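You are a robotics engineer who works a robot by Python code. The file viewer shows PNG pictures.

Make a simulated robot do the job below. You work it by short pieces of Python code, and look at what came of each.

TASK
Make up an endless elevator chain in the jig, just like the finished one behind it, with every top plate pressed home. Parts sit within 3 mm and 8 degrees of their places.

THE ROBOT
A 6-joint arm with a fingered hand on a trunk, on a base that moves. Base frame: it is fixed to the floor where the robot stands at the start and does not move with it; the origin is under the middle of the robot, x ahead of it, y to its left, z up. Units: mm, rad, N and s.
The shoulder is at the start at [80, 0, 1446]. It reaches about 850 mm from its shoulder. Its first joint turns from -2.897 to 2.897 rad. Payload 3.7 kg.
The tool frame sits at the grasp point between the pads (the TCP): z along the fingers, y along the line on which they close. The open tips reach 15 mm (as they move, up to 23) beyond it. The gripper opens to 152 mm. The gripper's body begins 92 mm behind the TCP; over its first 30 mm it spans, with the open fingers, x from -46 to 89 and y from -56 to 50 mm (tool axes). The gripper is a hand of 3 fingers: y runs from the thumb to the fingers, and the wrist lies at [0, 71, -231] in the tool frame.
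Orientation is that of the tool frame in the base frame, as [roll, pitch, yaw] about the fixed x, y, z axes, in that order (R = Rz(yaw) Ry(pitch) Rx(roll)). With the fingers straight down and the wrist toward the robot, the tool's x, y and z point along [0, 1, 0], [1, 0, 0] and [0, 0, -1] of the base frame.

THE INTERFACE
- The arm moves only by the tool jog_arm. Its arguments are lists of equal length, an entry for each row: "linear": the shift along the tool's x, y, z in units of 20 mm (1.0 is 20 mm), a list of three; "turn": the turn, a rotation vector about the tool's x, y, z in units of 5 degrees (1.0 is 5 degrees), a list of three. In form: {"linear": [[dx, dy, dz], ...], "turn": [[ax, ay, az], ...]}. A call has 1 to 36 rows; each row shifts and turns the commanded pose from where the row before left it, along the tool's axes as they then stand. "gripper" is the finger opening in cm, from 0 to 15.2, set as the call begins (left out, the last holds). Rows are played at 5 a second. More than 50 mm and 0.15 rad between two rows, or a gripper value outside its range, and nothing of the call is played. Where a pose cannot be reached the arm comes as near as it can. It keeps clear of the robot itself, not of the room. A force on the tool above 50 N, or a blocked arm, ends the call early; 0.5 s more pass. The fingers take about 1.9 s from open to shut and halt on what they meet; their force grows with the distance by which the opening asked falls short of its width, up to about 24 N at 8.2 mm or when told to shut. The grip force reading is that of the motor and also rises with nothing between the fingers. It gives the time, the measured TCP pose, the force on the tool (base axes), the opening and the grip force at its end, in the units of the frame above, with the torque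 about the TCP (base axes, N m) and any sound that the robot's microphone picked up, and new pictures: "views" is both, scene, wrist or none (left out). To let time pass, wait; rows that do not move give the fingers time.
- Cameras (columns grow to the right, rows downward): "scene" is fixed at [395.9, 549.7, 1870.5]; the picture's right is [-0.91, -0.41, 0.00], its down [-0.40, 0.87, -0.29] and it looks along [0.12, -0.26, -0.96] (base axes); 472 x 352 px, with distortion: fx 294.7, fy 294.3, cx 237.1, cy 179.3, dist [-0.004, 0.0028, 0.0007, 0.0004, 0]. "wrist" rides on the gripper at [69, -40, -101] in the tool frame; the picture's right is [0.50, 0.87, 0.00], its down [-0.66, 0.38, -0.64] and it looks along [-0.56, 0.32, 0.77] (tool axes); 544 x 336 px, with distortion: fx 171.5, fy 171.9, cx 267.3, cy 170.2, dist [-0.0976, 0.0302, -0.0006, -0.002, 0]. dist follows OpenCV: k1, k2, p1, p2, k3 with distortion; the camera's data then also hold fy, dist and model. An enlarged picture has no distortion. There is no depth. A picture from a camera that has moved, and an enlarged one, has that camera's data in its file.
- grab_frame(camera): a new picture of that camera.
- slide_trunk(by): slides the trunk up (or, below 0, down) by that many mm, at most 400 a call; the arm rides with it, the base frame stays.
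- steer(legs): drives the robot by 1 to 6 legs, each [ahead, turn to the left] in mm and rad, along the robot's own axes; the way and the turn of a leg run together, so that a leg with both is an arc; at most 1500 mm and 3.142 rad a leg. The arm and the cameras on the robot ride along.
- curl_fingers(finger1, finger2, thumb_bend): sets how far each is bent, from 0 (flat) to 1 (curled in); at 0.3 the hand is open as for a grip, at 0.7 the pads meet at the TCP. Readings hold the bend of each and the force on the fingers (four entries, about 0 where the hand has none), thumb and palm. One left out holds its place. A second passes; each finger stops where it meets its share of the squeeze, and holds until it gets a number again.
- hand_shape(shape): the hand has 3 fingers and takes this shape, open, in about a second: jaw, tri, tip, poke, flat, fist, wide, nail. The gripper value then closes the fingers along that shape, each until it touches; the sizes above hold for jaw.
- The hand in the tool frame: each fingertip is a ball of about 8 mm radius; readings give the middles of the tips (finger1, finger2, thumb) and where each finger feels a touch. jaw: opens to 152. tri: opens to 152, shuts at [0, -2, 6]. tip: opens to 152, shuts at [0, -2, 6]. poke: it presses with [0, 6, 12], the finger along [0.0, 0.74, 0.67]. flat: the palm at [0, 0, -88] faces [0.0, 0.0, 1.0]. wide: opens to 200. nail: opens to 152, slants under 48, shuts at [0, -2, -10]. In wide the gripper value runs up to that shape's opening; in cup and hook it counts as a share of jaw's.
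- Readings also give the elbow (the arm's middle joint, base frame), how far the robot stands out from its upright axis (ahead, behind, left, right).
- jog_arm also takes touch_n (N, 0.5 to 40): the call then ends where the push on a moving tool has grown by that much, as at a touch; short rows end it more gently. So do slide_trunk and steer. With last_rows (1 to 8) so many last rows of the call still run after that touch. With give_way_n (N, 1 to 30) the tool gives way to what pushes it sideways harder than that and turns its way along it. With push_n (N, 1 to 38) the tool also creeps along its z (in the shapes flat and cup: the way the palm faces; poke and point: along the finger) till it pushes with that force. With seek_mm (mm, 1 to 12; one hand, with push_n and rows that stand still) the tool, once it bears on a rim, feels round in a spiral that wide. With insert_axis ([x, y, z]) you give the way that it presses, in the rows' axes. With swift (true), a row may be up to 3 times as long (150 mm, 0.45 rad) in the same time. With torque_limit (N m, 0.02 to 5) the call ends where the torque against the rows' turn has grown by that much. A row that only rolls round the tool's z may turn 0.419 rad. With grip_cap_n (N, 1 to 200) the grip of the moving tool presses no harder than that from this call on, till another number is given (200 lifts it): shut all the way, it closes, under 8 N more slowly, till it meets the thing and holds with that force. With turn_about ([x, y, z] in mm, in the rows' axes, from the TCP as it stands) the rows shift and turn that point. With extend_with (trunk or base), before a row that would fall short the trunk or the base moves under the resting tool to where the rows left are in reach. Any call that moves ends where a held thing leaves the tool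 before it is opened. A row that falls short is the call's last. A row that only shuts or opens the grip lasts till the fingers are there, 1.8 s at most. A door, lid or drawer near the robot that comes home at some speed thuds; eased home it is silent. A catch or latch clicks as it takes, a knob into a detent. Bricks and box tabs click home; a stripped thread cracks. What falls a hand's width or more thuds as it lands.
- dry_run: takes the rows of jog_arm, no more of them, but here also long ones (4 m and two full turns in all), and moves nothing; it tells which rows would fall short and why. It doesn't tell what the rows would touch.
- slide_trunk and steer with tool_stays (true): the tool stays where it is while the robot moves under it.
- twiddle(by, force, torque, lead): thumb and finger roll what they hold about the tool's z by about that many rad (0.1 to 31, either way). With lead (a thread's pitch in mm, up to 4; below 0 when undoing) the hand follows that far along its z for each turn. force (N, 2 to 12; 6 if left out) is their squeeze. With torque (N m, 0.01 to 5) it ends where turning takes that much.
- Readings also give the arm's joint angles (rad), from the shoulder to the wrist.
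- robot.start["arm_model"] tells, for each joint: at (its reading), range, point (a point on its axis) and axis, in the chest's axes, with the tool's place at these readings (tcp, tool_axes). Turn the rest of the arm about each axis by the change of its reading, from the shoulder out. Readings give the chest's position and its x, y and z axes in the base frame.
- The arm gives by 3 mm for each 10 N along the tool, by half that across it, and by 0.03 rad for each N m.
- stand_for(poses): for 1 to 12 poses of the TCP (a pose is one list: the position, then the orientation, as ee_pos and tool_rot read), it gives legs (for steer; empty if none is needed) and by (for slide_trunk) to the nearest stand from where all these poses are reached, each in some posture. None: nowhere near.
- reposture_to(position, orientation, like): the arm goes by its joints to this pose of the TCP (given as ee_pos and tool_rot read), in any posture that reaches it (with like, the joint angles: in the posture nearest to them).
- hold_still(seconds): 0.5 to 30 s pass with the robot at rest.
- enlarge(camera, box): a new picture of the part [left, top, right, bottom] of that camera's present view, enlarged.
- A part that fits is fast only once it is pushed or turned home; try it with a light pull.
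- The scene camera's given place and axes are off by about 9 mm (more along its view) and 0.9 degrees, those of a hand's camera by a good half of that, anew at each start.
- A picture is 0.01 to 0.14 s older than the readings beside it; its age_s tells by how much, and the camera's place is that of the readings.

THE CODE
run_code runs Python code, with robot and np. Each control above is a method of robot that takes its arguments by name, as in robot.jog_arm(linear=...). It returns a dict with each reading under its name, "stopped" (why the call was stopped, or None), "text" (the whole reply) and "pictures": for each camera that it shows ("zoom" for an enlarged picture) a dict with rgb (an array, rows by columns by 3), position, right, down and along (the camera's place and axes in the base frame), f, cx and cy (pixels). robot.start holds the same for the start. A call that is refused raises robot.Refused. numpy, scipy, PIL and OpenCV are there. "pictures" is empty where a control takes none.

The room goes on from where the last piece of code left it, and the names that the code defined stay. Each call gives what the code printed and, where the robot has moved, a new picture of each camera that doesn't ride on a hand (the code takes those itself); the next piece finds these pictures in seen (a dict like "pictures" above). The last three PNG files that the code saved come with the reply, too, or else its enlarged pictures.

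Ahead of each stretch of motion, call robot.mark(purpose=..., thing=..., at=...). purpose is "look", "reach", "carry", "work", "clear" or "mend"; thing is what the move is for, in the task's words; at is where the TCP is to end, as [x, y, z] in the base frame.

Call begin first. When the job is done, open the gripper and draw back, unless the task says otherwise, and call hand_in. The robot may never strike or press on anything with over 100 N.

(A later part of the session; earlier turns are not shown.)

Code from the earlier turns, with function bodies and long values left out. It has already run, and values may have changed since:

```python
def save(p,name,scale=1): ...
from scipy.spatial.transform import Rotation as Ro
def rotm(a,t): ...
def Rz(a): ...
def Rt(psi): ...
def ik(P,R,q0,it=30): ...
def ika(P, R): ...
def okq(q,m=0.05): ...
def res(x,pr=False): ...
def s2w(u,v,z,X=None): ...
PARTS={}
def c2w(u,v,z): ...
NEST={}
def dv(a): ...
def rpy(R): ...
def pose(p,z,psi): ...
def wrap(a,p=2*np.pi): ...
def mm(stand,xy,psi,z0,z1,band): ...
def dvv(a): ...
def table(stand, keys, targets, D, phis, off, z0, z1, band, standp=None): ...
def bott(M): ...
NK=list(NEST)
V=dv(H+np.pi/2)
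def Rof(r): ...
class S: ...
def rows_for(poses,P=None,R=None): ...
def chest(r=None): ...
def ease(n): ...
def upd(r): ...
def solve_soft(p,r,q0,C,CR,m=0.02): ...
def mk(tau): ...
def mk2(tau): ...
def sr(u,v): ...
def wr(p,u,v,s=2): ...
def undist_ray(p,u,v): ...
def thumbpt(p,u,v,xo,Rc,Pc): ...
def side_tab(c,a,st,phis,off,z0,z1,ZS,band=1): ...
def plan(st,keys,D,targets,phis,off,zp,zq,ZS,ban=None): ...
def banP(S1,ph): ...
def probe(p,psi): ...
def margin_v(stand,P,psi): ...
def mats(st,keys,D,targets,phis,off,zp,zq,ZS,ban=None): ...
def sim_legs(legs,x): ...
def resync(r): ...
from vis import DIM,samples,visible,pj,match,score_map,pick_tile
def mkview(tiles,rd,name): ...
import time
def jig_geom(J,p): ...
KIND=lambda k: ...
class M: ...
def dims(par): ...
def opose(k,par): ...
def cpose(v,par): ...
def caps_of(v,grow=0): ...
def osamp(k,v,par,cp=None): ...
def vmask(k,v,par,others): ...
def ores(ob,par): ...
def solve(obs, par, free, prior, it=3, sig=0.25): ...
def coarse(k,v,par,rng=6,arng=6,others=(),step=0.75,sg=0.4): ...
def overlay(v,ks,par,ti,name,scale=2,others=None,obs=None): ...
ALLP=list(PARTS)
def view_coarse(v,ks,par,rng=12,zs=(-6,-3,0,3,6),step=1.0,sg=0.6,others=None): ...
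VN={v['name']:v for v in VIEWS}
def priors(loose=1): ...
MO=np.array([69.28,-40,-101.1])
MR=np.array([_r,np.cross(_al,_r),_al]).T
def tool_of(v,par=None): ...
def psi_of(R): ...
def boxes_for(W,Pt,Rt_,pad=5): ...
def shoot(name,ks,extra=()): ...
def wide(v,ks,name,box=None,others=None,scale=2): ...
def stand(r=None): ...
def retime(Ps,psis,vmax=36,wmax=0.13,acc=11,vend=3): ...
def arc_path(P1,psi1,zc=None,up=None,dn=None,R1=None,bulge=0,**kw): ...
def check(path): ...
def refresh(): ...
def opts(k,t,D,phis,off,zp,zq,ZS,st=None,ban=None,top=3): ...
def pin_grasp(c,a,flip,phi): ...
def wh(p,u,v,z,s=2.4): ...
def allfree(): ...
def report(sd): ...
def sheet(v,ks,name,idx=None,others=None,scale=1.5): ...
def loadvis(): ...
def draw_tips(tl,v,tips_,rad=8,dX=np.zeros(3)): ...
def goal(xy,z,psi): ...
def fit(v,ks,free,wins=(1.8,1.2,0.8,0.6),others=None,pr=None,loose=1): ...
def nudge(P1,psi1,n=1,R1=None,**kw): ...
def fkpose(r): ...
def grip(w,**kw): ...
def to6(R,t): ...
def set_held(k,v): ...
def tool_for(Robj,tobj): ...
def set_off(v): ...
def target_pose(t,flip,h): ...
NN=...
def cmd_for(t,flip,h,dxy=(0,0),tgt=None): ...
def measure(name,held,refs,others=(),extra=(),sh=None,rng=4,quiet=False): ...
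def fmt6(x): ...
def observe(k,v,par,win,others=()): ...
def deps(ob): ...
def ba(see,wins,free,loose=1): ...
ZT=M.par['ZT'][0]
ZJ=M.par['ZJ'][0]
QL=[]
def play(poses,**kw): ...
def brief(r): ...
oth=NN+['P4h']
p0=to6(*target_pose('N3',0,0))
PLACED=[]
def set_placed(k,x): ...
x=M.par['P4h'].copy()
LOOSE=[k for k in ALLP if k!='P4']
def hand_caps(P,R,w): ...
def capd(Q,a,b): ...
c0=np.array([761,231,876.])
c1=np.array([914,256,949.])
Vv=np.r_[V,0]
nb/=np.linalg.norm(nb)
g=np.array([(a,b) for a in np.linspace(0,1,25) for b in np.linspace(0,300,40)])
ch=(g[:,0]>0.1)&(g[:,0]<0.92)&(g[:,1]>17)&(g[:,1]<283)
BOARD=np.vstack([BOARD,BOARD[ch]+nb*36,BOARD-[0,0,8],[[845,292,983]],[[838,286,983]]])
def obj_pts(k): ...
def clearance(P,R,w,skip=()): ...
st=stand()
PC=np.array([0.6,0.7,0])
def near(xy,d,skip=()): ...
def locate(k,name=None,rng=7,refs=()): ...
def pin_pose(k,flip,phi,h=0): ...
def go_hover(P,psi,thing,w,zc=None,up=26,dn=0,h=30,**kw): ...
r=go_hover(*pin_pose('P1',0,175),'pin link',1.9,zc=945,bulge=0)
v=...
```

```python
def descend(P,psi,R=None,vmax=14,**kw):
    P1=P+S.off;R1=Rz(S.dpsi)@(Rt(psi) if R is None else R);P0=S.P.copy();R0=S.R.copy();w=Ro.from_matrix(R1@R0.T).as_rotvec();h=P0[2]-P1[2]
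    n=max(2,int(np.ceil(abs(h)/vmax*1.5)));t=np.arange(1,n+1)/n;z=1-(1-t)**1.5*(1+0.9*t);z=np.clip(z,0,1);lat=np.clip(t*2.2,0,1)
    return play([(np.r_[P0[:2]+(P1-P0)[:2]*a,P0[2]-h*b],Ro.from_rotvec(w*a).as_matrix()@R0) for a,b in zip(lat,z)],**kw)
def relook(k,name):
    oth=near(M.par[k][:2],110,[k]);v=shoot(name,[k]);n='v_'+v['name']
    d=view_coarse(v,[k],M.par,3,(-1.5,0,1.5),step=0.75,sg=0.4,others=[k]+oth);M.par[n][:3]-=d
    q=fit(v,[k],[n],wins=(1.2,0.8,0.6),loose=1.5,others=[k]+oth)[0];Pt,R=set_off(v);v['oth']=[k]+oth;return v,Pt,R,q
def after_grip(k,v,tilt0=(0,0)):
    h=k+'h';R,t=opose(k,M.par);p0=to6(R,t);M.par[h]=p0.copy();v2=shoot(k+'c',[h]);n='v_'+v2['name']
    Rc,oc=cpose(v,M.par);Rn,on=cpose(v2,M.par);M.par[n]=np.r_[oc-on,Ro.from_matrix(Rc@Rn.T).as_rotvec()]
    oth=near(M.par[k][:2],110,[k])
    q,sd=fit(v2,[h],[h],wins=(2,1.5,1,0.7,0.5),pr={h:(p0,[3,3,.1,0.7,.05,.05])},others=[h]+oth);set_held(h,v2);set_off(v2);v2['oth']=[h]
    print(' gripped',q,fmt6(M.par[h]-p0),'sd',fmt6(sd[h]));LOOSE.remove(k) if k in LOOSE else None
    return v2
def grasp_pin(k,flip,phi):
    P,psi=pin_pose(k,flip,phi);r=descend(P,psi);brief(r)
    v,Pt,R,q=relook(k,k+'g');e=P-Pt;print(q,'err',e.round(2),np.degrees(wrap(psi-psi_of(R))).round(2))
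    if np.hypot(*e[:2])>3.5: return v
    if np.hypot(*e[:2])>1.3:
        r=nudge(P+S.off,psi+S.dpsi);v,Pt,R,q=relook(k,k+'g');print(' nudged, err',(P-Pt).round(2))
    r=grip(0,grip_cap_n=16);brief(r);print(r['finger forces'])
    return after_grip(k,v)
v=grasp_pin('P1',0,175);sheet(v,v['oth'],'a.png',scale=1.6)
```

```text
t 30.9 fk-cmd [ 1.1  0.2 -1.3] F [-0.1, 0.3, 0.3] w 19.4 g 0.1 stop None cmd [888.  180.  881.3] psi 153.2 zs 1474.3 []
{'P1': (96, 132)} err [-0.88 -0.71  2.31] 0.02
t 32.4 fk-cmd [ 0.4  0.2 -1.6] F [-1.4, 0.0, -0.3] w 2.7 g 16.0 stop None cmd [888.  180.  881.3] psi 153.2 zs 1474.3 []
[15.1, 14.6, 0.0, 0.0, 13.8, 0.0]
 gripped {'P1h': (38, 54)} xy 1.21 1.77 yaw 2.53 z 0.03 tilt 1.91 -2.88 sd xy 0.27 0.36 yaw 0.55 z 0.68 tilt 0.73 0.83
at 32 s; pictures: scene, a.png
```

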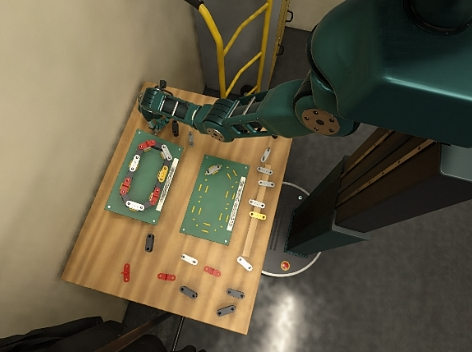

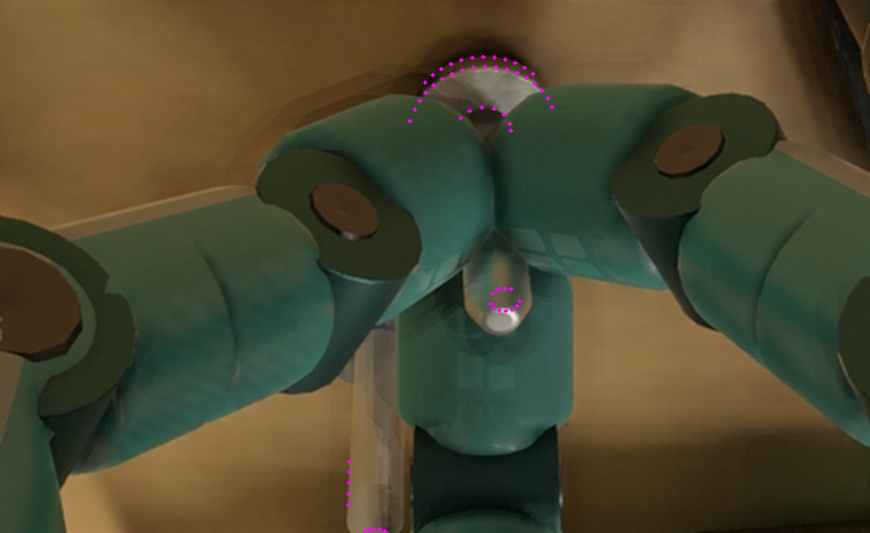

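```python
src=open('vis.py').read()
src=src.replace("""        if ty in('pin','rol'):
""","""        if ty=='cone':
            d=cam[:2]-c;L=np.linalg.norm(d);an=np.arctan2(d[1],d[0]);b2=D['pt2'];z2=z1-0.5;k=(a-b2)/(z2-z0)*(cam[2]-z1)
            off=np.arccos(np.clip((a-k)/max(L,1e-6),-1,1));u=np.linspace(0.12,0.9,5);ok=L>k+6
            for s in(-1,1):
                e=np.array([np.cos(an+s*off),np.sin(an+s*off)]);tt=np.r_[e*(b2-a),z2-z0]
                add(np.c_[c+e*(a+(b2-a)*u)[:,None],z0+(z2-z0)*u],tt/np.linalg.norm(tt),ok,5)
            th=an+np.pi+np.linspace(-1,1,7)*(np.pi-off)*0.85;nn=np.c_[np.cos(th),np.sin(th)]
            add(np.c_[c+nn*b2,0*th+z2],np.c_[-nn[:,1],nn[:,0],0*th],ok,5)
        if ty in('pin','rol'):
""")
src=src.replace("('cone',s*h,0,D['pr'],D['ptr'],D['ph']-D['ch'],D['ph'])]","('cone',s*h,0,D['pr'],D['ptr'],D['ph']-D['ch'],D['ph'])]")
open('vis.py','w').write(src);loadvis()
DIM.update(pt2=2.2,ch=4.5);M.par['d_pt2']=np.array([2.2])
def deps(ob):
    k=ob['k'];d=['X','v_'+ob['v']['name']]+(['J','ZJ'] if k[0]=='N' else [k,'ZT','ZR'])
    return d+['d_'+x for x in {'P':'p r t pr ph ch ptr pt2','I':'p ih it ir rr hr','T':'p r tt thr','R':'p r tt thr fh ft fw','N':'p bw bh bl bs gs ge cw cd'}[KIND(k)].split()]
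seeP={'start':['P4o'],'tuck':['P4o'],'P4h':['P4'],'P4g2':['P4'],'P1a':['P1'],'P1g':['P1']}
obs,sd=ba(seeP,[0.9,0.7,0.5,0.4],['d_ch','d_pt2','d_ptr','d_ph','d_pr','P1','v_P1a','v_P1g'])
print({k:round(float(x),2) for k,x in dims(M.par).items()})
def caps_of(v,grow=0):
    if v['name']=='scene': return []
    rd=v['rd'];P,R=tool_of(v);out=[]
    for i,tip in enumerate(np.array(rd['fingertips'])):
        r=np.hypot(*tip[:2]);a=np.radians([30,150,270][i]);u=np.array([np.cos(a),np.sin(a),0]);z=np.array([0,0,1.]);w=np.cross(z,u)
        kn=u*(53.5+(r-26)*0.5)+z*(-47);dip=u*((35 if i==2 else 39)+(r-26)*0.9)+z*(-19 if i==2 else -16);ba=u*36+z*-100;tp=u*r+z*tip[2]
        if rd['shape']=='nail': dip=dip+u*NAILD[0]+z*NAILD[1]
        for s in(-2.5,2.5):
            for p,q,rr in((tp,dip,8.6),(dip,kn,8.0),(kn,ba,9.5)): out.append((P+R@(p+w*s),P+R@(q+w*s),rr+grow))
    return out
NAILD=[5,3]
def held_fit(h,v,p0,pivot,others=(),sg=(0.8,0.6,2.0,2.2),n=1500,ntop=4,seed=0):
    """multi-start about the pivot (world point); sg: xy mm, z mm, yaw deg, tilt deg"""
    rs=np.random.RandomState(seed);M.par[h]=p0.copy();R0,t0=opose(h,M.par);W,T,Mk,G=vmask(h,v,M.par,list(others));W=W[Mk];T=T[Mk];Rc,oc=cpose(v,M.par)
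    e=rs.randn(n,6);e[0]=0;dt=e[:,:3]*[sg[0],sg[0],sg[1]];Rm=Ro.from_rotvec(np.radians(e[:,3:]*[sg[3],sg[3],sg[2]])).as_matrix()
    sc=score_map(v['tiles'],Rc,oc,np.einsum('hij,nj->hni',Rm,W-pivot)+pivot+dt[:,None],np.einsum('hij,nj->hni',Rm,T),0.35);best=None
    for i in list(np.argsort(-sc)[:ntop])+[0]:
        M.par[h]=to6(Rm[i]@R0,Rm[i]@(t0-pivot)+pivot+dt[i]);M.par[h][2]=p0[2]+wrap(M.par[h][2]-p0[2])
        q,sd=fit(v,[h],[h],wins=(1.0,0.7,0.5),pr={h:(p0,[3,3,.1,sg[1]*1.5,.06,.06])},others=[h]+list(others))
        s=q[h][0]-0.5*(q[h][1]-q[h][0]) if h in q else -1e3
        if best is None or s>best[0]: best=(s,M.par[h].copy(),q,sd)
    M.par[h]=best[1];return best[2],best[3]
def after_grip(k,v,sg=(0.8,0.5,2.0,2.2),extra=()):
    h=k+'h';R,t=opose(k,M.par);p0=to6(R,t);M.par[h]=p0.copy();v2=shoot(k+'c',[h],extra);n='v_'+v2['name']
    Rc,oc=cpose(v,M.par);Rn,on=cpose(v2,M.par);M.par[n]=np.r_[oc-on,Ro.from_matrix(Rc@Rn.T).as_rotvec()]
    Pt,Rr=tool_of(v2);q,sd=held_fit(h,v2,p0,Pt+Rr@[0,0,5],near(M.par[k][:2],110,[k]),sg);set_held(h,v2);set_off(v2);v2['oth']=[h]
    print(' gripped',q,fmt6(M.par[h]-p0),'sd',fmt6(sd[h]));LOOSE.remove(k) if k in LOOSE else None
    return v2
v=after_grip('P1',VN['P1g'],extra=[[215,160,307,217]]);sheet(v,v['oth'],'a.png',scale=1.8)
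sheet(VN['P4g2'],['P4'],'b.png',[0],scale=2)
```

```text
{'p': 41.24, 'r': 9.35, 't': 2.52, 'pr': 3.54, 'ph': 36.68, 'ch': 3.04, 'ptr': 1.8, 'ih': 25.58, 'it': 2.57, 'ir': 9.49, 'rr': 8.33, 'hr': 3.85, 'thr': 3.8, 'tt': 2.7, 'fh': 28.23, 'ft': 3.38, 'fw': 19.11, 'bw': 3.98, 'bh': 2.3, 'bl': 24.05, 'bs': 6.09, 'gs': 12.03, 'ge': 32.67, 'cw': 0.66, 'cd': 1.18, 'pt2': 2.26}
 gripped {'P1h': (81, 101)} xy 0.79 2.64 yaw 2.77 z -0.38 tilt -0.43 -1.80 sd xy 0.23 0.30 yaw 0.18 z 0.27 tilt 0.23 0.43
at 32 s; pictures: a.png, b.png
```

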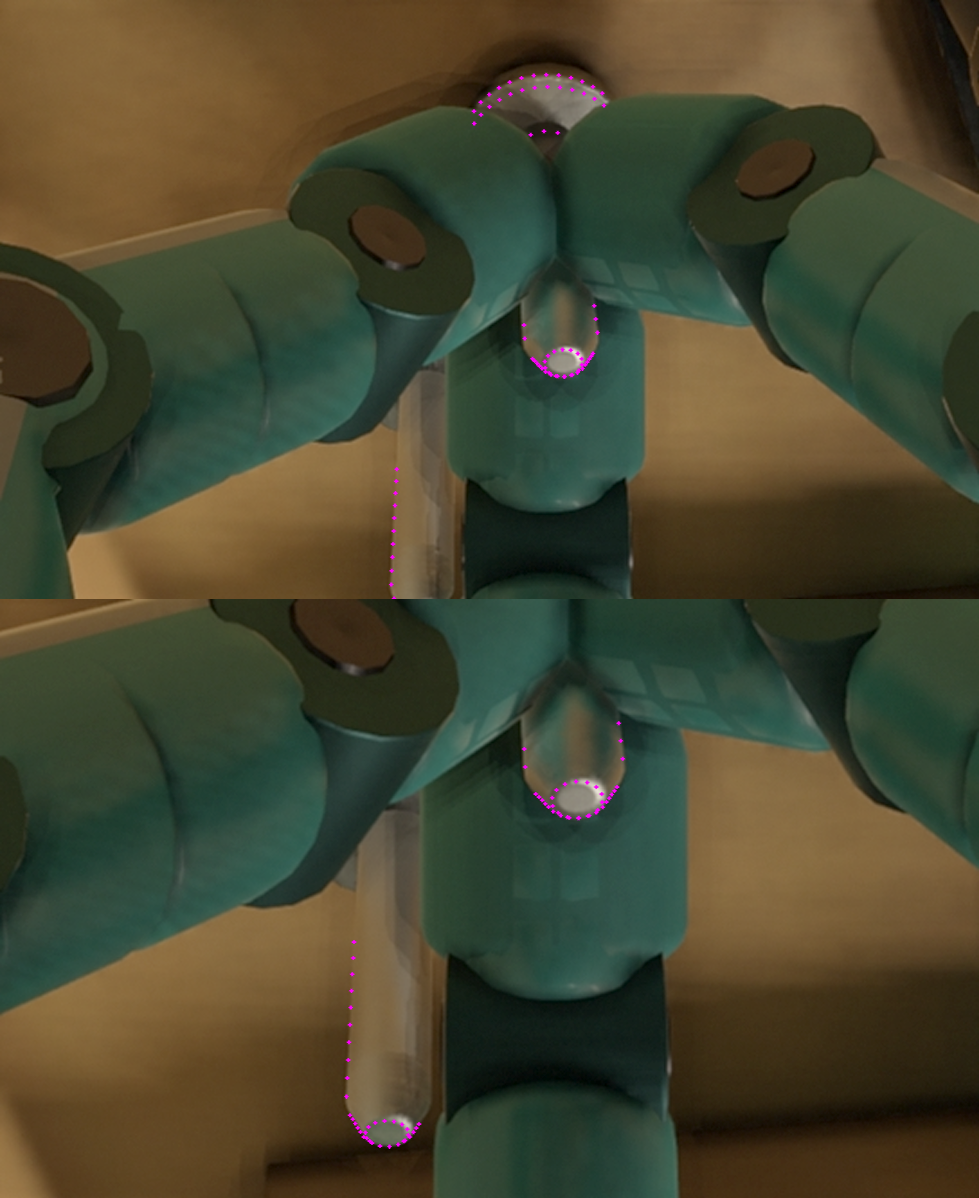

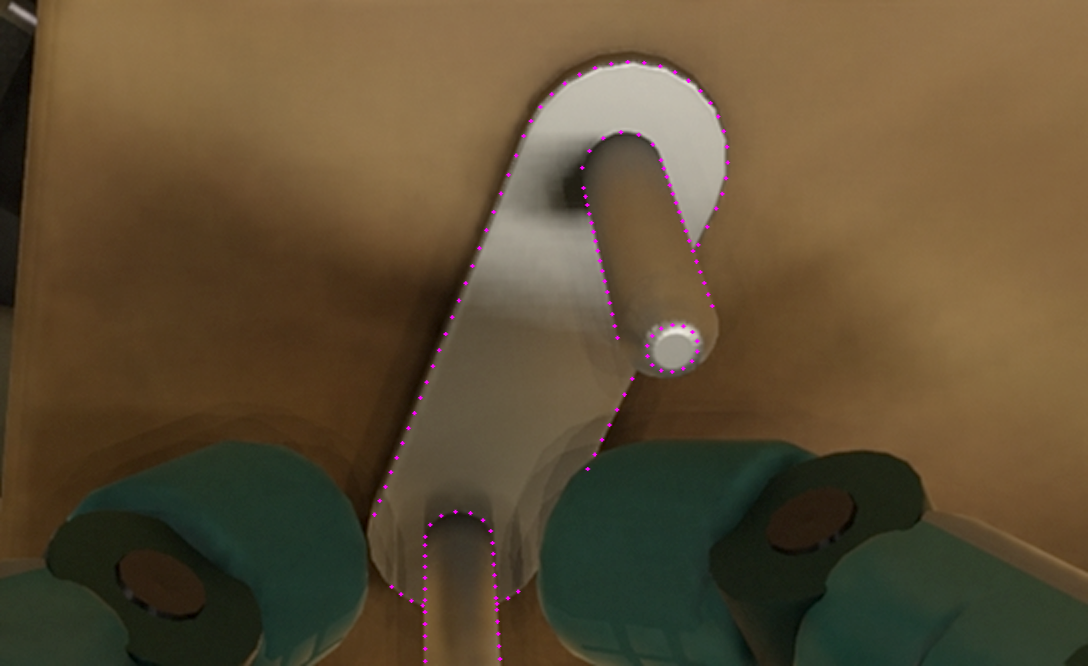

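```python
def held_fit(h,v,p0,pivot,others=(),sg=(0.8,0.6,2.0,2.2),n=2500,ntop=8,seed=0,verbose=False):
    rs=np.random.RandomState(seed);M.par[h]=p0.copy();R0,t0=opose(h,M.par);W,T,Mk,G=vmask(h,v,M.par,list(others));W=W[Mk];T=T[Mk];Rc,oc=cpose(v,M.par)
    def sco(e,s):
        Rm=Ro.from_rotvec(np.radians(e[:,3:])).as_matrix()
        return score_map(v['tiles'],Rc,oc,np.einsum('hij,nj->hni',Rm,W-pivot)+pivot+e[:,None,:3],np.einsum('hij,nj->hni',Rm,T),s)
    SG=np.array([sg[0],sg[0],sg[1],sg[3],sg[3],sg[2]]);e=rs.randn(n,6)*SG;e[0]=0;pen=lambda e:0.004*len(W)*((e/SG)**2).sum(1)
    e=e[np.argsort(-(sco(e,0.4)-pen(e)))[:24]]
    for it,(a,s) in enumerate([(0.4,.3),(0.3,.3),(0.2,.2),(0.15,.2),(0.1,.15),(0.07,.15)]):
        E=e[:,None]+rs.randn(len(e),40,6)*SG*a;E[:,0]=e;F=E.reshape(-1,6);sc=(sco(F,s)-pen(F)).reshape(len(e),40);e=E[np.arange(len(e)),sc.argmax(1)];top=sc.max(1)
    best=None
    for i in np.argsort(-top)[:3]:
        Rm=Ro.from_rotvec(np.radians(e[i,3:])).as_matrix();M.par[h]=to6(Rm@R0,Rm@(t0-pivot)+pivot+e[i,:3]);M.par[h][2]=p0[2]+wrap(M.par[h][2]-p0[2])
        q,sd=fit(v,[h],[h],wins=(0.6,0.5,0.4),pr={h:(p0,[3,3,.1,sg[1]*2,.06,.06])},others=[h]+list(others))
        R1,t1=opose(h,M.par);Rm=R1@R0.T;ee=np.r_[Rm@(pivot-t0)+t1-pivot,np.degrees(Ro.from_matrix(Rm).as_rotvec())][None];s=(sco(ee,0.15)-pen(ee))[0]
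        if verbose: print(top[i].round(),s.round(),q,fmt6(M.par[h]-p0))
        if best is None or s>best[0]: best=(s,M.par[h].copy(),q,sd)
    M.par[h]=best[1];return best[2],best[3]
p0=to6(*opose('P1',M.par));Pt,Rr=tool_of(v);t0=time.time()
q,sd=held_fit('P1h',v,p0,Pt+Rr@[0,0,5],[],(0.8,0.6,2.5,2.5),verbose=True);print(time.time()-t0);set_held('P1h',v)
sheet(v,v['oth'],'a.png',scale=1.8)
```

```text
624.0 626.0 {'P1h': (92, 104)} xy 1.03 -0.01 yaw 3.31 z 1.32 tilt -1.63 -2.15
617.0 626.0 {'P1h': (92, 104)} xy 1.03 -0.01 yaw 3.31 z 1.32 tilt -1.63 -2.15
605.0 626.0 {'P1h': (92, 104)} xy 1.03 -0.01 yaw 3.31 z 1.32 tilt -1.64 -2.15
1.6010289192199707
at 32 s; pictures: a.png
```

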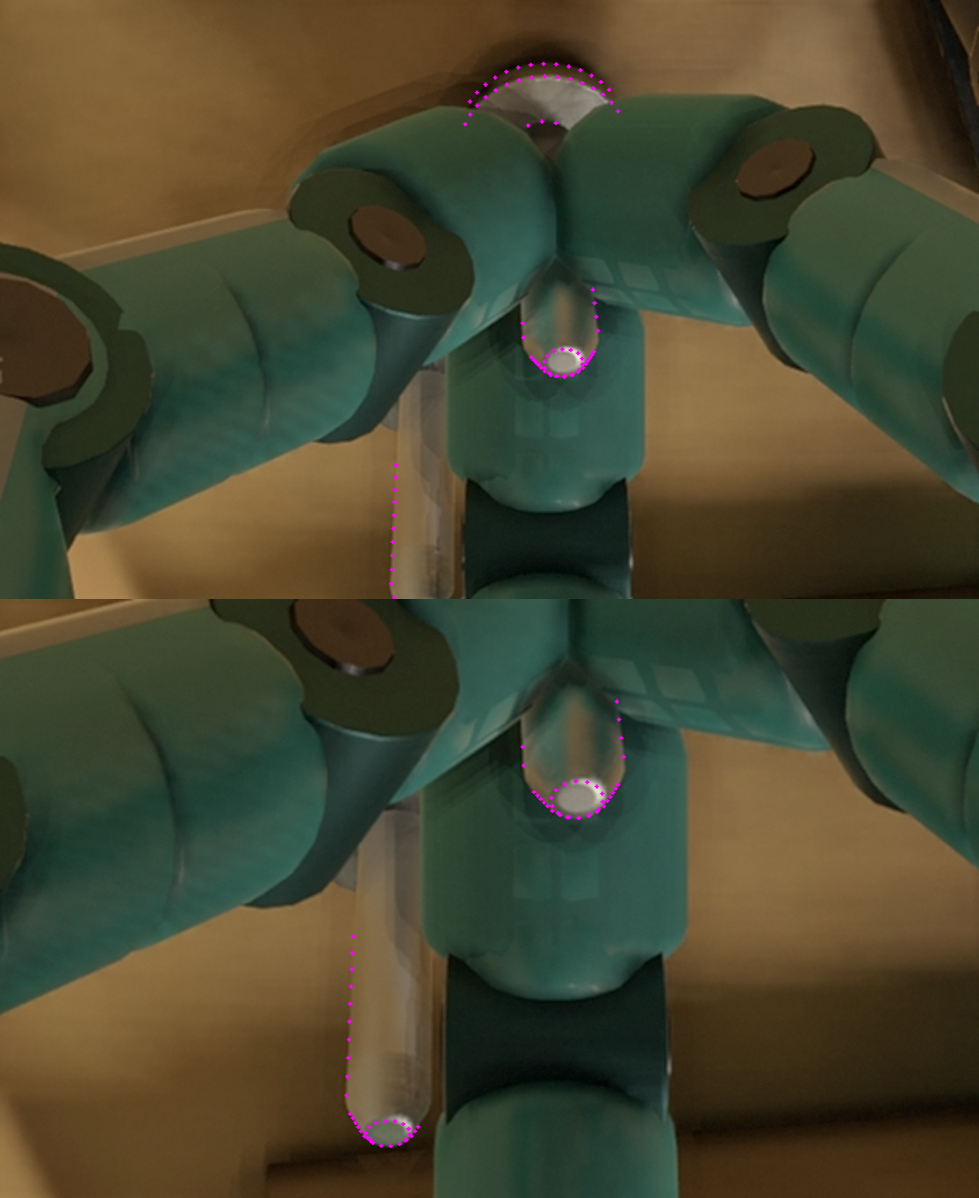

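```python
def arc_path(P1,psi1,zc=None,up=None,dn=None,R1=None,bulge=0,via=None,**kw):
    P0=S.P.copy();st=stand();sh=np.array(st[:2])+79.9*dv(st[2]);psi0=psi_of(S.R);P1=np.array(P1,float)
    a0,a1=[st[2]+wrap(np.arctan2(*(p[:2]-sh)[::-1])-st[2]) for p in(P0,P1)];r0,r1=[np.linalg.norm(p[:2]-sh) for p in(P0,P1)]
    dpsi=wrap(psi1-a1)+a1-(wrap(psi0-a0)+a0)
    zc=max(P0[2],P1[2]) if zc is None else zc
    u=np.linspace(0,1,120);pol=sh+(r0+(r1-r0)*u+bulge*np.sin(np.pi*u))[:,None]*dvv(a0+(a1-a0)*u);lin=P0[:2]+(P1[:2]-P0[:2])*u[:,None]
    xy=lin if np.linalg.norm(lin-sh,axis=1).min()>min(r0,r1,330)-3 and not bulge else pol
    if via is not None: xy=np.outer((1-u)**2,P0[:2])+np.outer(2*u*(1-u),via)+np.outer(u*u,P1[:2])
    Lh=max(np.linalg.norm(np.diff(xy,axis=0),axis=1).sum(),abs(dpsi)*100,1e-3)
    h0=zc-P0[2];h1=zc-P1[2];up=max(h0-15,0) if up is None else min(up,h0);dn=max(h1-15,0) if dn is None else min(dn,h1)
    c0=min(0.5,max(1.5*abs(h0-up),1)/Lh) if h0>0 else 0.5;c1=min(0.5,max(1.5*abs(h1-dn),1)/Lh) if h1>0 else 0.5
    pts=[]
    for z in np.linspace(0,up,30)[:-1] if up>0.1 else []: pts.append((0,P0[2]+z))
    b=np.linspace(0,1,40)
    for t in b[:-1]: pts.append((c0*t*t,zc-(h0-up)*(1-t)**2))
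    for t in np.linspace(c0,1-c1,60)[:-1] if c0+c1<0.999 else []: pts.append((t,zc))
    for t in b: pts.append((1-c1*(1-t)**2,zc-(h1-dn)*t*t))
    for z in np.linspace(dn,0,30)[1:] if dn>0.1 else []: pts.append((1,P1[2]+z))
    pts=np.array(pts);Ps=np.c_[np.interp(pts[:,0],u,xy[:,0]),np.interp(pts[:,0],u,xy[:,1]),pts[:,1]]
    Pr,ps=retime(Ps,psi0+dpsi*pts[:,0],**kw)
    E0=Ro.from_matrix(Rt(psi0).T@S.R).as_rotvec();E1=np.zeros(3) if R1 is None else Ro.from_matrix(Rt(psi1).T@R1).as_rotvec()
    n=len(Pr);return [(p,Rt(a)@Ro.from_rotvec(E0+(E1-E0)*np.clip((i-1)/max(1,n-4),0,1) if i<n-1 else E1).as_matrix()) for i,(p,a) in enumerate(zip(Pr,ps))]
def dense(path,k=3):
    out=[];P0,R0=S.P,S.R
    for P,R in path:
        w=Ro.from_matrix(R@R0.T).as_rotvec()
        out+=[(P0+(P-P0)*t,Ro.from_rotvec(w*t).as_matrix()@R0) for t in np.arange(1,k+1)/k];P0,R0=P,R
    return out
def held_clear(path,held,skip=()):
    D=dims(M.par);out={};ob=[('board',BOARD)]+[(k,obj_pts(k)) for k in LOOSE+PLACED if k not in skip]
    for P,R in dense(path):
        P=P-S.off;Ro_=R@S.hR;t=P+R@S.ht
        for k,Q in ob:
            if k=='board' or np.linalg.norm(Q[0]-t)<130: out[k]=min(out.get(k,99),sdf(KIND(held),D,(Q-t)@Ro_).min())
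    return {k:round(float(x),1) for k,x in out.items() if x<15}
def path_clear(path,w,skip=()):
    out={}
    for P,R in dense(path,2):
        for k,x in clearance(P-S.off,R,w,skip).items(): out[k]=min(out.get(k,99),x)
    return {k:x for k,x in out.items() if x<15}
def best_flip(tgt):
    st=stand();out=[]
    for f in(0,1):
        Pt,R=tool_for(tgt[0]@Rz(np.pi*f),tgt[1]);m,pr=margin_v(st,Pt,psi_of(R));out.append(m if pr*S.band>0 else -1)
    return int(np.argmax(out))
S.band=1
def carry(held,tgt,h,thing,zbot=908,up=25,dn=22,w=3,skip=(),minc=3,**kw):
    Pt,R=tool_for(tgt[0],tgt[1]+[0,0,h]);P1=Pt+S.off;R1=Rz(S.dpsi)@R;zc=max(zbot+(P1[2]-tgt[1][2]-h),P1[2],S.P[2]+up)
    pa=arc_path(P1,psi_of(R1),zc=zc,up=up,dn=dn,R1=R1,vmax=32,vend=2,**kw)
    c1=held_clear(pa,held,skip);c2=path_clear(pa,w,skip);print('held clear',c1,'hand clear',c2)
    if not check(pa) or min(list(c1.values())+list(c2.values())+[99])<minc: return None
    robot.mark(purpose='carry',thing=thing,at=(P1-[0,0,h]).tolist())
    r=play(pa,views='wrist');brief(r);save(r['pictures']['wrist'],'b.png',2);return r
def nest_refs(n=4):
    v=dict(name='tmp',rd=S.last);Pt=np.array(S.last['ee_pos']);R=Rof(S.last);oc=Pt+R@MO;Rc=R@MR;out=[]
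    v['R']=Rc;v['o']=oc
    for k in NK:
        W,T,Mk,G=vmask(k,v,M.par,PLACED);d=(W[Mk]-oc)@Rc;ok=(d[:,2]>20)&(np.abs(d[:,0]/d[:,2])<1.5)&(np.abs(d[:,1]/d[:,2])<0.95)
        out.append(((1/d[ok,2]).sum(),k))
    return [k for s,k in sorted(out,reverse=True)[:n] if s>0.03]
def measure(name,held,refs,others=(),extra=(),sh=None,rng=4,sg=(0.5,0.4,1.0,1.0)):
    Pf,Rf=np.array(S.last['ee_pos']),Rof(S.last)
    if held: M.par[held]=to6(Rf@S.hR,Pf+Rf@S.ht)
    ks=([held] if held else [])+list(refs);v=shoot(name,sh or ks,extra);oth=ks+[o for o in others if o not in ks];n='v_'+v['name']
    d=view_coarse(v,refs,M.par,rng,(-2,-1,0,1,2),sg=0.4,others=oth);M.par[n][:3]-=d
    q=fit(v,refs,[n],wins=(1.2,0.8,0.6),loose=2,others=oth)[0];Pt,R=set_off(v)
    print(v['name'],q,(M.par[n]*[1,1,1,1e3,1e3,1e3]).round(1),'off',S.off.round(1))
    if held:
        p0=to6(R@S.hR,Pt+R@S.ht);q,sd=held_fit(held,v,p0,Pt+R@[0,0,5],[o for o in oth if o!=held],sg,n=1200);set_held(held,v)
        print(' held',q,'moved',fmt6(M.par[held]-p0),'sd',fmt6(sd[held]))
    v['oth']=oth;return v
tg=target_pose('N1',0,0);fl=best_flip(tg);tg=target_pose('N1',fl,0);print(fl)
r=carry('P1h',tg,5.5,'pin link',up=38,via=[640,130])
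if r:
    v=measure('P1p','P1h',nest_refs(),PLACED,extra=[[215,150,315,212]]);print('vs nest',fmt6(M.par['P1h']-to6(*tg)));sheet(v,v['oth'],'a.png',scale=1.4)
```

```text
1
held clear {'PN3': 11.4} hand clear {'board': 14.8}
rows 21 margin 0.0 end 0.43 every row is in reach
t 37.1 fk-cmd [ 0.3  0.5 -0.4] F [0.1, -0.4, -0.6] w 2.7 g 15.8 stop None cmd [617.9 401.6 893.1] psi -179.0 zs 1474.3 []
P1p {'N2': (88, 88), 'N5': (88, 88), 'N7': (45, 45), 'N4': (52, 52)} [-0.4 -0.7  0.2 -0.7  1.6  0.4] off [-0.4  1.9 -0. ]
 held {'P1h': (94, 106)} moved xy -0.18 -0.47 yaw 0.63 z -0.96 tilt -1.50 0.01 sd xy 0.14 0.22 yaw 0.15 z 0.22 tilt 0.21 0.30
vs nest xy -0.68 -1.51 yaw 0.73 z 6.83 tilt -1.36 -0.04
at 37 s; pictures: scene, b.png, a.png
```

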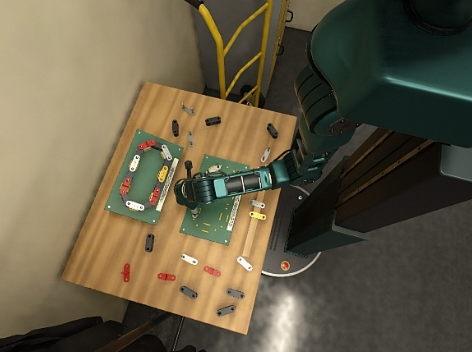

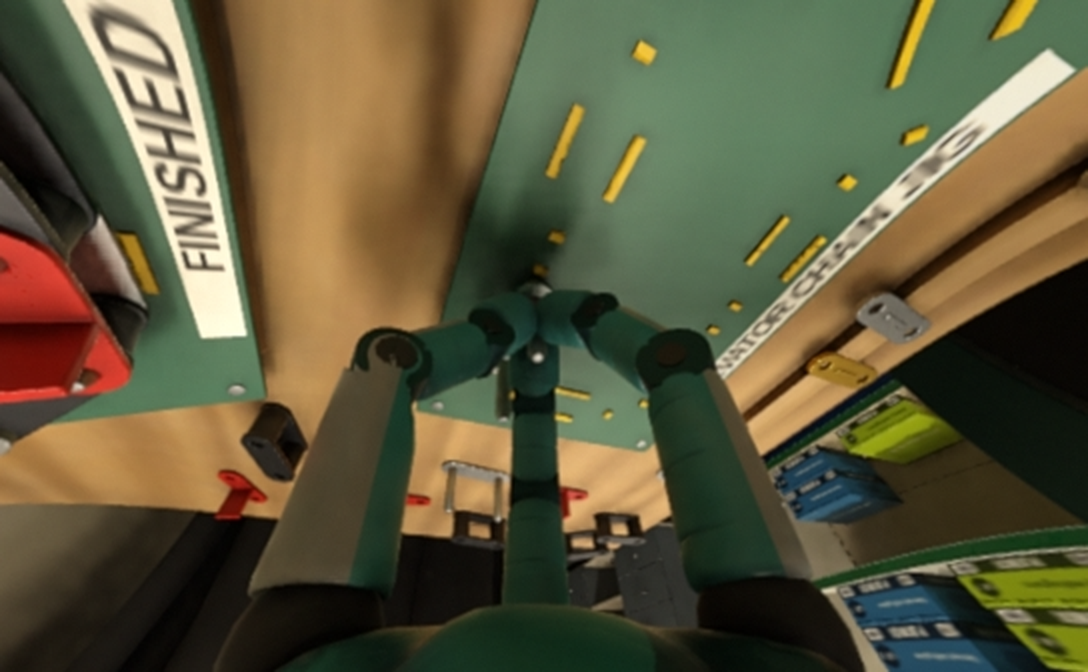

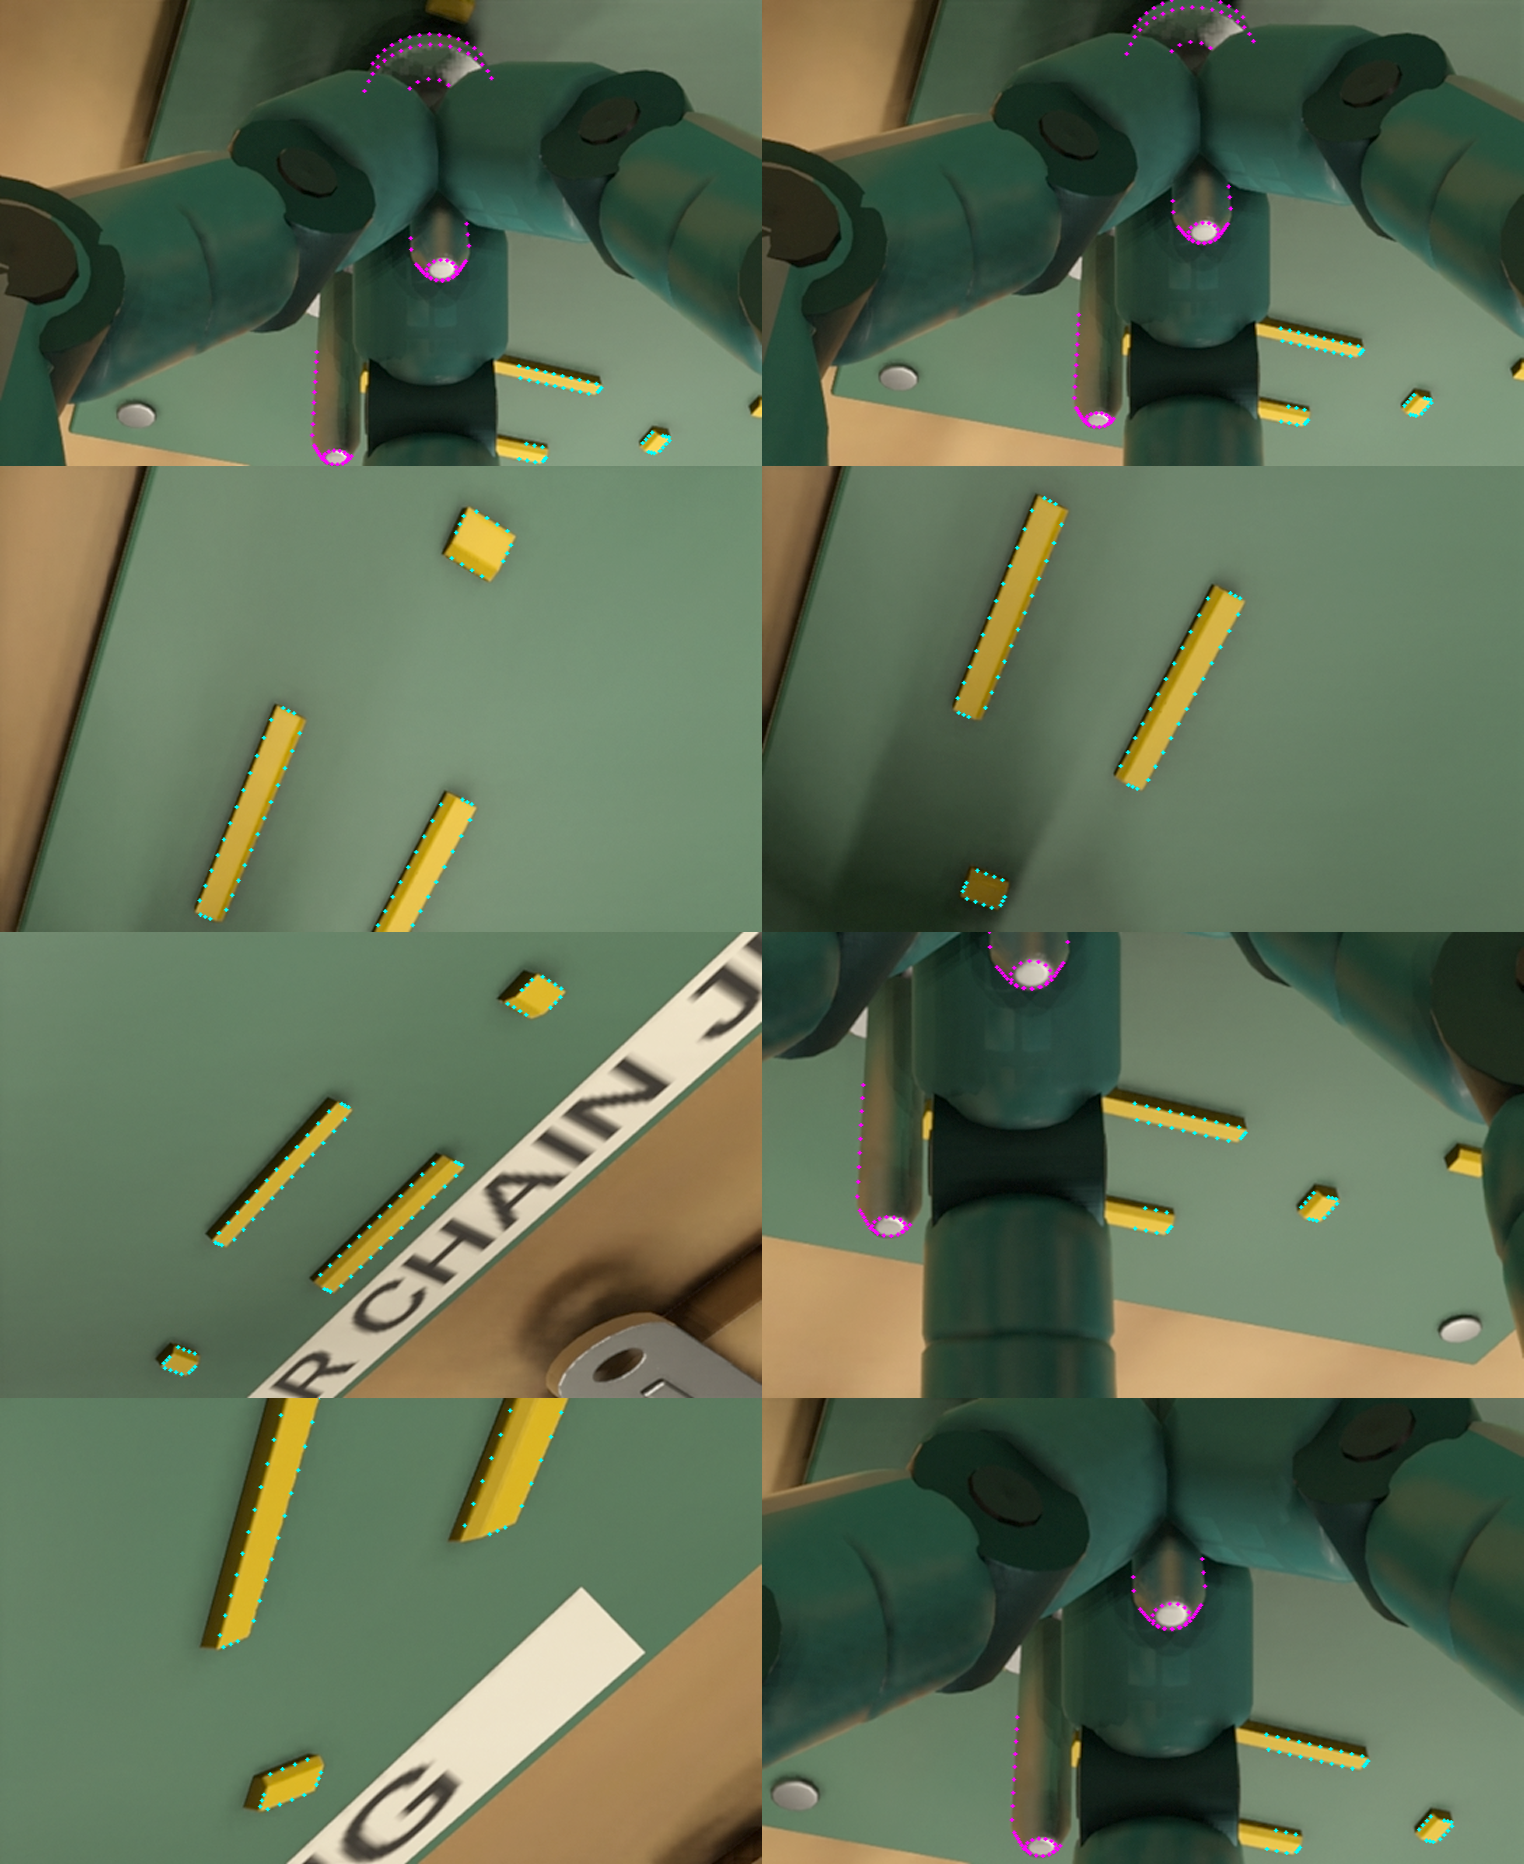

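```python
def lower(tg,hs,**kw): 
    r=play([cmd_for(None,0,h,tgt=tg) for h in hs],**kw);brief(r);return r
def vs(h,tg):
    d=M.par[h]-to6(*tg);a=tg[0][:2,0];b=tg[0][:2,1]
    print(' vs target: along %.2f across %.2f yaw %.2f z %.2f pitch(+end up) %.2f roll %.2f'%(d[:2]@a,d[:2]@b,np.degrees(wrap(d[2],np.pi)),d[3],-np.degrees(d[4:]@b),np.degrees(d[4:]@a)));return d
r=lower(tg,(5.0,3.5,1.8,0.3,-0.5),touch_n=4)
v=measure('P1d','P1h',nest_refs(),PLACED,extra=[[215,150,315,212]]);d=vs('P1h',tg);sheet(v,v['oth'],'a.png',[0],scale=2)
```

```text
t 38.6 fk-cmd [ 2.  -0.9  1.3] F [-1.1, 0.8, 2.6] w 3.1 g 16.3 stop None cmd [618.4 402.4 885.4] psi -179.7 zs 1474.2 []
P1d {'N2': (88, 88), 'N5': (88, 88), 'N7': (54, 54), 'N4': (44, 44)} [-0.7  0.2 -0.1  0.7 -2.8 -0.4] off [-1.5  2.3 -1.5]
 held {'P1h': (85, 104)} moved xy -0.25 0.30 yaw 0.58 z 0.18 tilt 0.08 -0.11 sd xy 0.18 0.21 yaw 0.16 z 0.20 tilt 0.20 0.34
 vs target: along -0.31 across -0.96 yaw 0.30 z 1.14 pitch(+end up) -0.14 roll -0.21
at 39 s; pictures: scene, a.png
```

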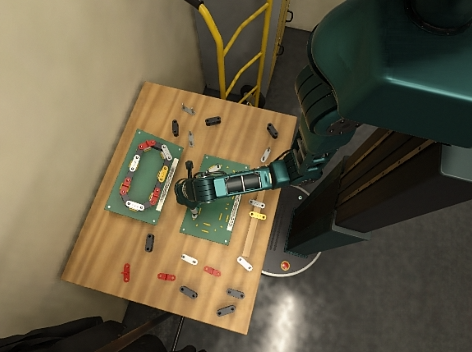

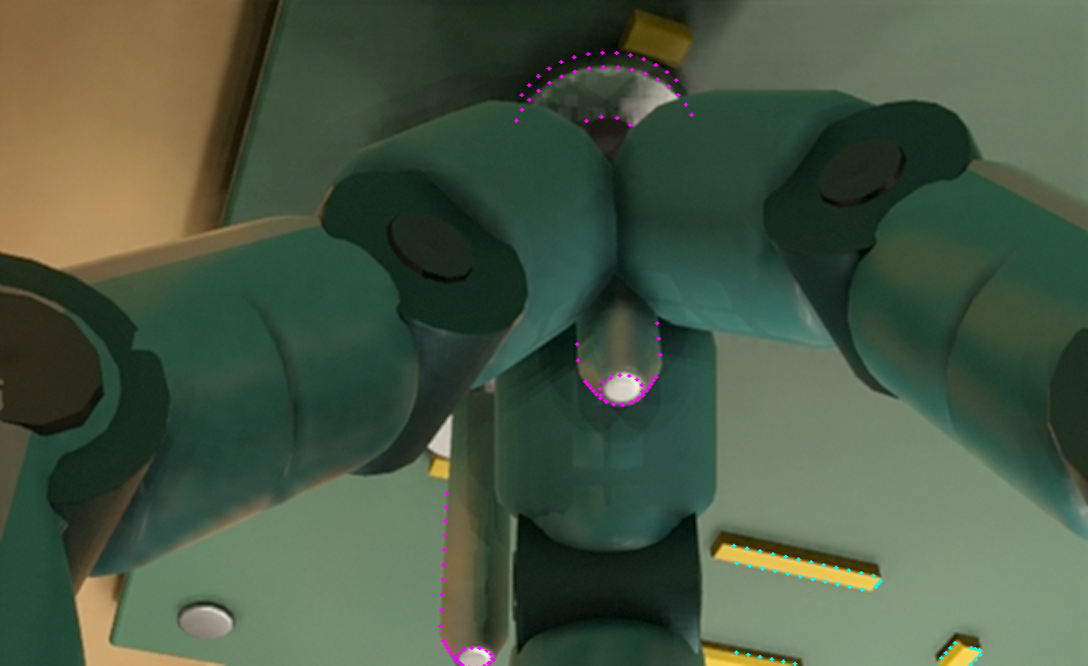

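```python
for e in QL: print((e['dq']*1000).round(1),e['dp'].round(1),e['mv'].round(0),e['F'])
def settle(h,tg,d,dz=0.0):
    P0=S.P.copy();R0=S.R.copy();e=np.r_[-d[:2],0];c=M.par[h][:2];a=-wrap(d[2],np.pi)*0.7
    Pt=P0-S.off;rot=np.r_[(Rz(a)[:2,:2]-np.eye(2))@(Pt[:2]-c),0]
    r=play([(P0+0.7*(e+rot)+[0,0,0.4],Rz(a*.7)@R0),(P0+e+rot+[0,0,dz],Rz(a)@R0)]);brief(r);return r
def release_check(h,name,tg,w=1.9,thing='pin link',refs=None):
    robot.mark(purpose='clear',thing=thing,at=(S.P+[0,0,35]).tolist())
    r=grip(w);brief(r);refs=refs or nest_refs();p0=to6(*tg);M.par[name]=p0.copy()
    v=shoot(name+'r',[name]+refs);oth=[name]+refs+PLACED;n='v_'+v['name']
    d=view_coarse(v,refs,M.par,3,(-2,-1,0,1,2),sg=0.4,others=oth);M.par[n][:3]-=d
    q=fit(v,refs,[n],wins=(1.2,0.8,0.6),loose=2,others=oth)[0];set_off(v)
    q2,sd=held_fit(name,v,p0,tg[1],[o for o in oth if o!=name],(0.5,0.6,0.7,1.2),n=800);print(q,q2);d=vs(name,tg);v['oth']=oth
    x=M.par[name].copy();x[3]=p0[3];x[4:]=0;M.par[name]=x
    fit(v,[name],[name],wins=(0.7,0.5),pr={name:(x.copy(),[2,2,.05,.1,.002,.002])},others=oth);set_placed(name,M.par[name]);vs(name,tg)
    return v,d
settle('P1h',tg,d)
v=measure('P1e','P1h',nest_refs(),PLACED,extra=[[215,150,315,212]]);d=vs('P1h',tg)
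if np.hypot(*d[:2])<1.0:
    v,d=release_check('P1h','PN1',tg);sheet(v,v['oth'],'a.png',[0],scale=2)
```

```text
[ 3.7 -1.   1.9 -0.1  1.2 -2.4] [ 0.2 -1.1  0.4] [0. 1. 0.] [0.4, -0.4, 2.4]
[ -1.2   6.6 -12.4  -0.1  -2.3  -0.1] [-0.1  0.6 -0.6] [ 248. -100.   25.] [-0.1, 0.6, -0.1]
[ -0.9  14.4 -30.5  -5.5   8.6   6.4] [ 1.1  0.2 -1.3] [  1.   0. -31.] [-0.1, 0.3, 0.3]
[ 1.3 -0.2 -1.6  2.6  4.5 -1.8] [ 0.3  0.5 -0.4] [-270.  222.   12.] [0.1, -0.4, -0.6]
[ 5.4  1.7  2.5 -0.9 -2.2 -2.1] [ 2.  -0.9  1.3] [ 0.  1. -8.] [-1.1, 0.8, 2.6]
t 39.5 fk-cmd [ 1.8 -1.1  0.7] F [-0.8, -0.3, 1.8] w 2.9 g 15.9 stop None cmd [617.3 402.5 885.4] psi -179.9 zs 1474.1 []
P1e {'N2': (87, 87), 'N5': (88, 88), 'N7': (52, 52), 'N4': (44, 44)} [ 0.1 -1.1 -0.5 -0.3 -0.4 -0.8] off [-1.8  2.6 -1.5]
 held {'P1h': (79, 106)} moved xy 0.34 -0.49 yaw -0.43 z 0.07 tilt -0.46 0.03 sd xy 0.18 0.25 yaw 0.15 z 0.22 tilt 0.22 0.36
 vs target: along -0.91 across -0.45 yaw -0.13 z 1.13 pitch(+end up) -0.60 roll -0.15
at 39 s; pictures: scene, 261_zoom.png, 262_zoom.png, 263_zoom.png
```

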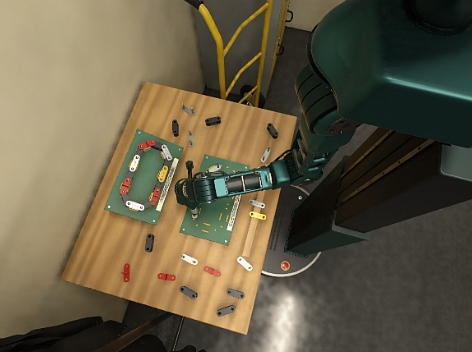

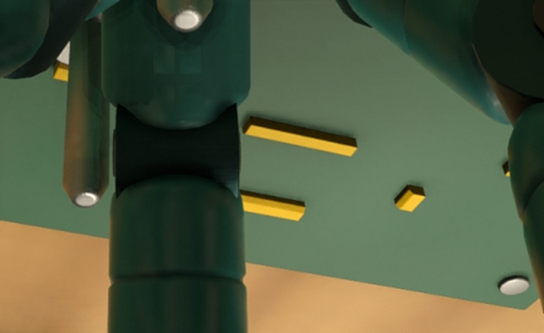

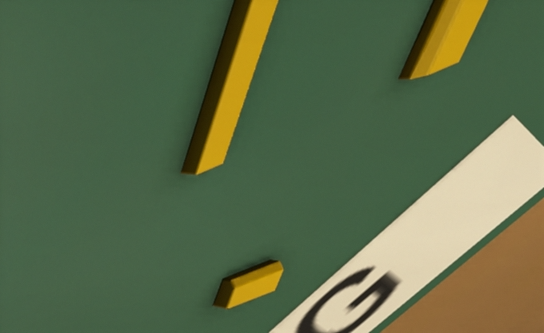

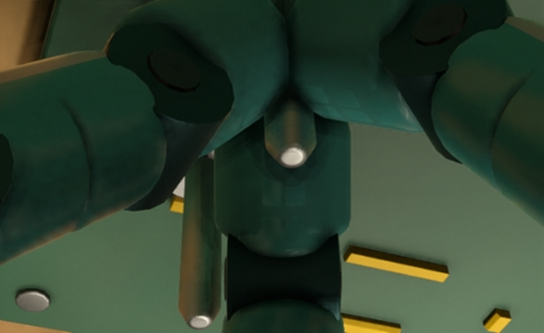

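```python
v,d=release_check('P1h','PN1',tg);sheet(v,v['oth'],'a.png',[0],scale=2)
st=stand()
def pin_opts(k,t,zss=(1474,),phis=range(-65,6,5),top=2,st=None):
    st=st or stand();out=[]
    for ph in phis:
        for f in(0,1):
            xy,psi=pin_grasp(*PARTS[k],f,ph);m1=max((min(float(m if pr>0 else -1) for m,pr in [margin_v(st[:3]+(zs,),np.r_[xy,z],psi) for z in(881,915)]),zs) for zs in zss)
            for g in(0,1):
                xy2,psi2=pin_grasp(*NEST[t],g,ph);m2=max((min(float(m if pr>0 else -1) for m,pr in [margin_v(st[:3]+(zs,),np.r_[xy2,z],psi2) for z in(889,935)]),zs) for zs in zss)
                out.append((round(min(m1[0],m2[0]),2),ph,f,m1[1],m2[1],round(np.degrees(wrap(psi2-psi)))))
    return sorted(out,reverse=True)[:top]
for k,t in [('P2','N2'),('P2','N6'),('P3','N2'),('P3','N7'),('P6','N7'),('P6','N2'),('P7','N6'),('P6','N6')]:
    print(k,t,pin_opts(k,t),pin_opts(k,t,(1474,1440,1410,1380)))
```

```text
t 40.6 fk-cmd [ 1.7 -1.  -0.6] F [0.1, 0.0, -0.3] w 18.5 g 0.2 stop None cmd [617.3 402.5 885.4] psi -179.9 zs 1474.1 []
{'N2': (88, 88), 'N5': (88, 88), 'N1': (27, 27), 'N7': (54, 54)} {'PN1': (137, 159)}
 vs target: along -0.48 across -0.34 yaw -0.19 z 0.74 pitch(+end up) -0.57 roll -0.37
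 vs target: along 0.09 across -0.09 yaw -0.26 z 0.01 pitch(+end up) -0.02 roll 0.00
P2 N2 [(0.01, 5, 0, 1474, 1474, 103), (-0.04, 0, 0, 1474, 1474, 103)] [(0.28, -10, 0, 1380, 1410, 103), (0.25, -5, 0, 1380, 1440, 103)]
P2 N6 [(0.01, 5, 0, 1474, 1474, 103), (-0.04, 0, 0, 1474, 1474, 103)] [(0.3, -5, 0, 1380, 1474, 103), (0.28, -10, 0, 1380, 1474, 103)]
P3 N2 [(0.25, -55, 1, 1474, 1474, -22), (0.25, -60, 1, 1474, 1474, -22)] [(0.25, -55, 1, 1474, 1474, -22), (0.25, -60, 1, 1474, 1474, -22)]
P3 N7 [(0.28, -65, 1, 1474, 1474, 68), (0.16, -60, 1, 1474, 1474, 68)] [(0.28, -65, 1, 1474, 1474, 68), (0.16, -60, 1, 1474, 1474, 68)]
P6 N7 [(0.28, -65, 0, 1474, 1474, 9), (0.16, -60, 0, 1474, 1474, 9)] [(0.28, -65, 0, 1474, 1474, 9), (0.16, -60, 0, 1474, 1474, 9)]
P6 N2 [(0.36, -50, 0, 1474, 1474, -81), (0.3, -55, 0, 1474, 1474, -81)] [(0.36, -50, 0, 1474, 1474, -81), (0.3, -55, 0, 1474, 1474, -81)]
P7 N6 [(0.24, 0, 1, 1474, 1474, -65), (0.21, -5, 1, 1474, 1474, -65)] [(0.24, 0, 1, 1474, 1474, -65), (0.21, -5, 1, 1474, 1474, -65)]
P6 N6 [(0.14, -40, 0, 1474, 1474, -81), (0.08, -45, 0, 1474, 1474, -81)] [(0.14, -40, 0, 1474, 1474, -81), (0.08, -45, 0, 1474, 1474, -81)]
at 41 s; pictures: scene, a.png
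```

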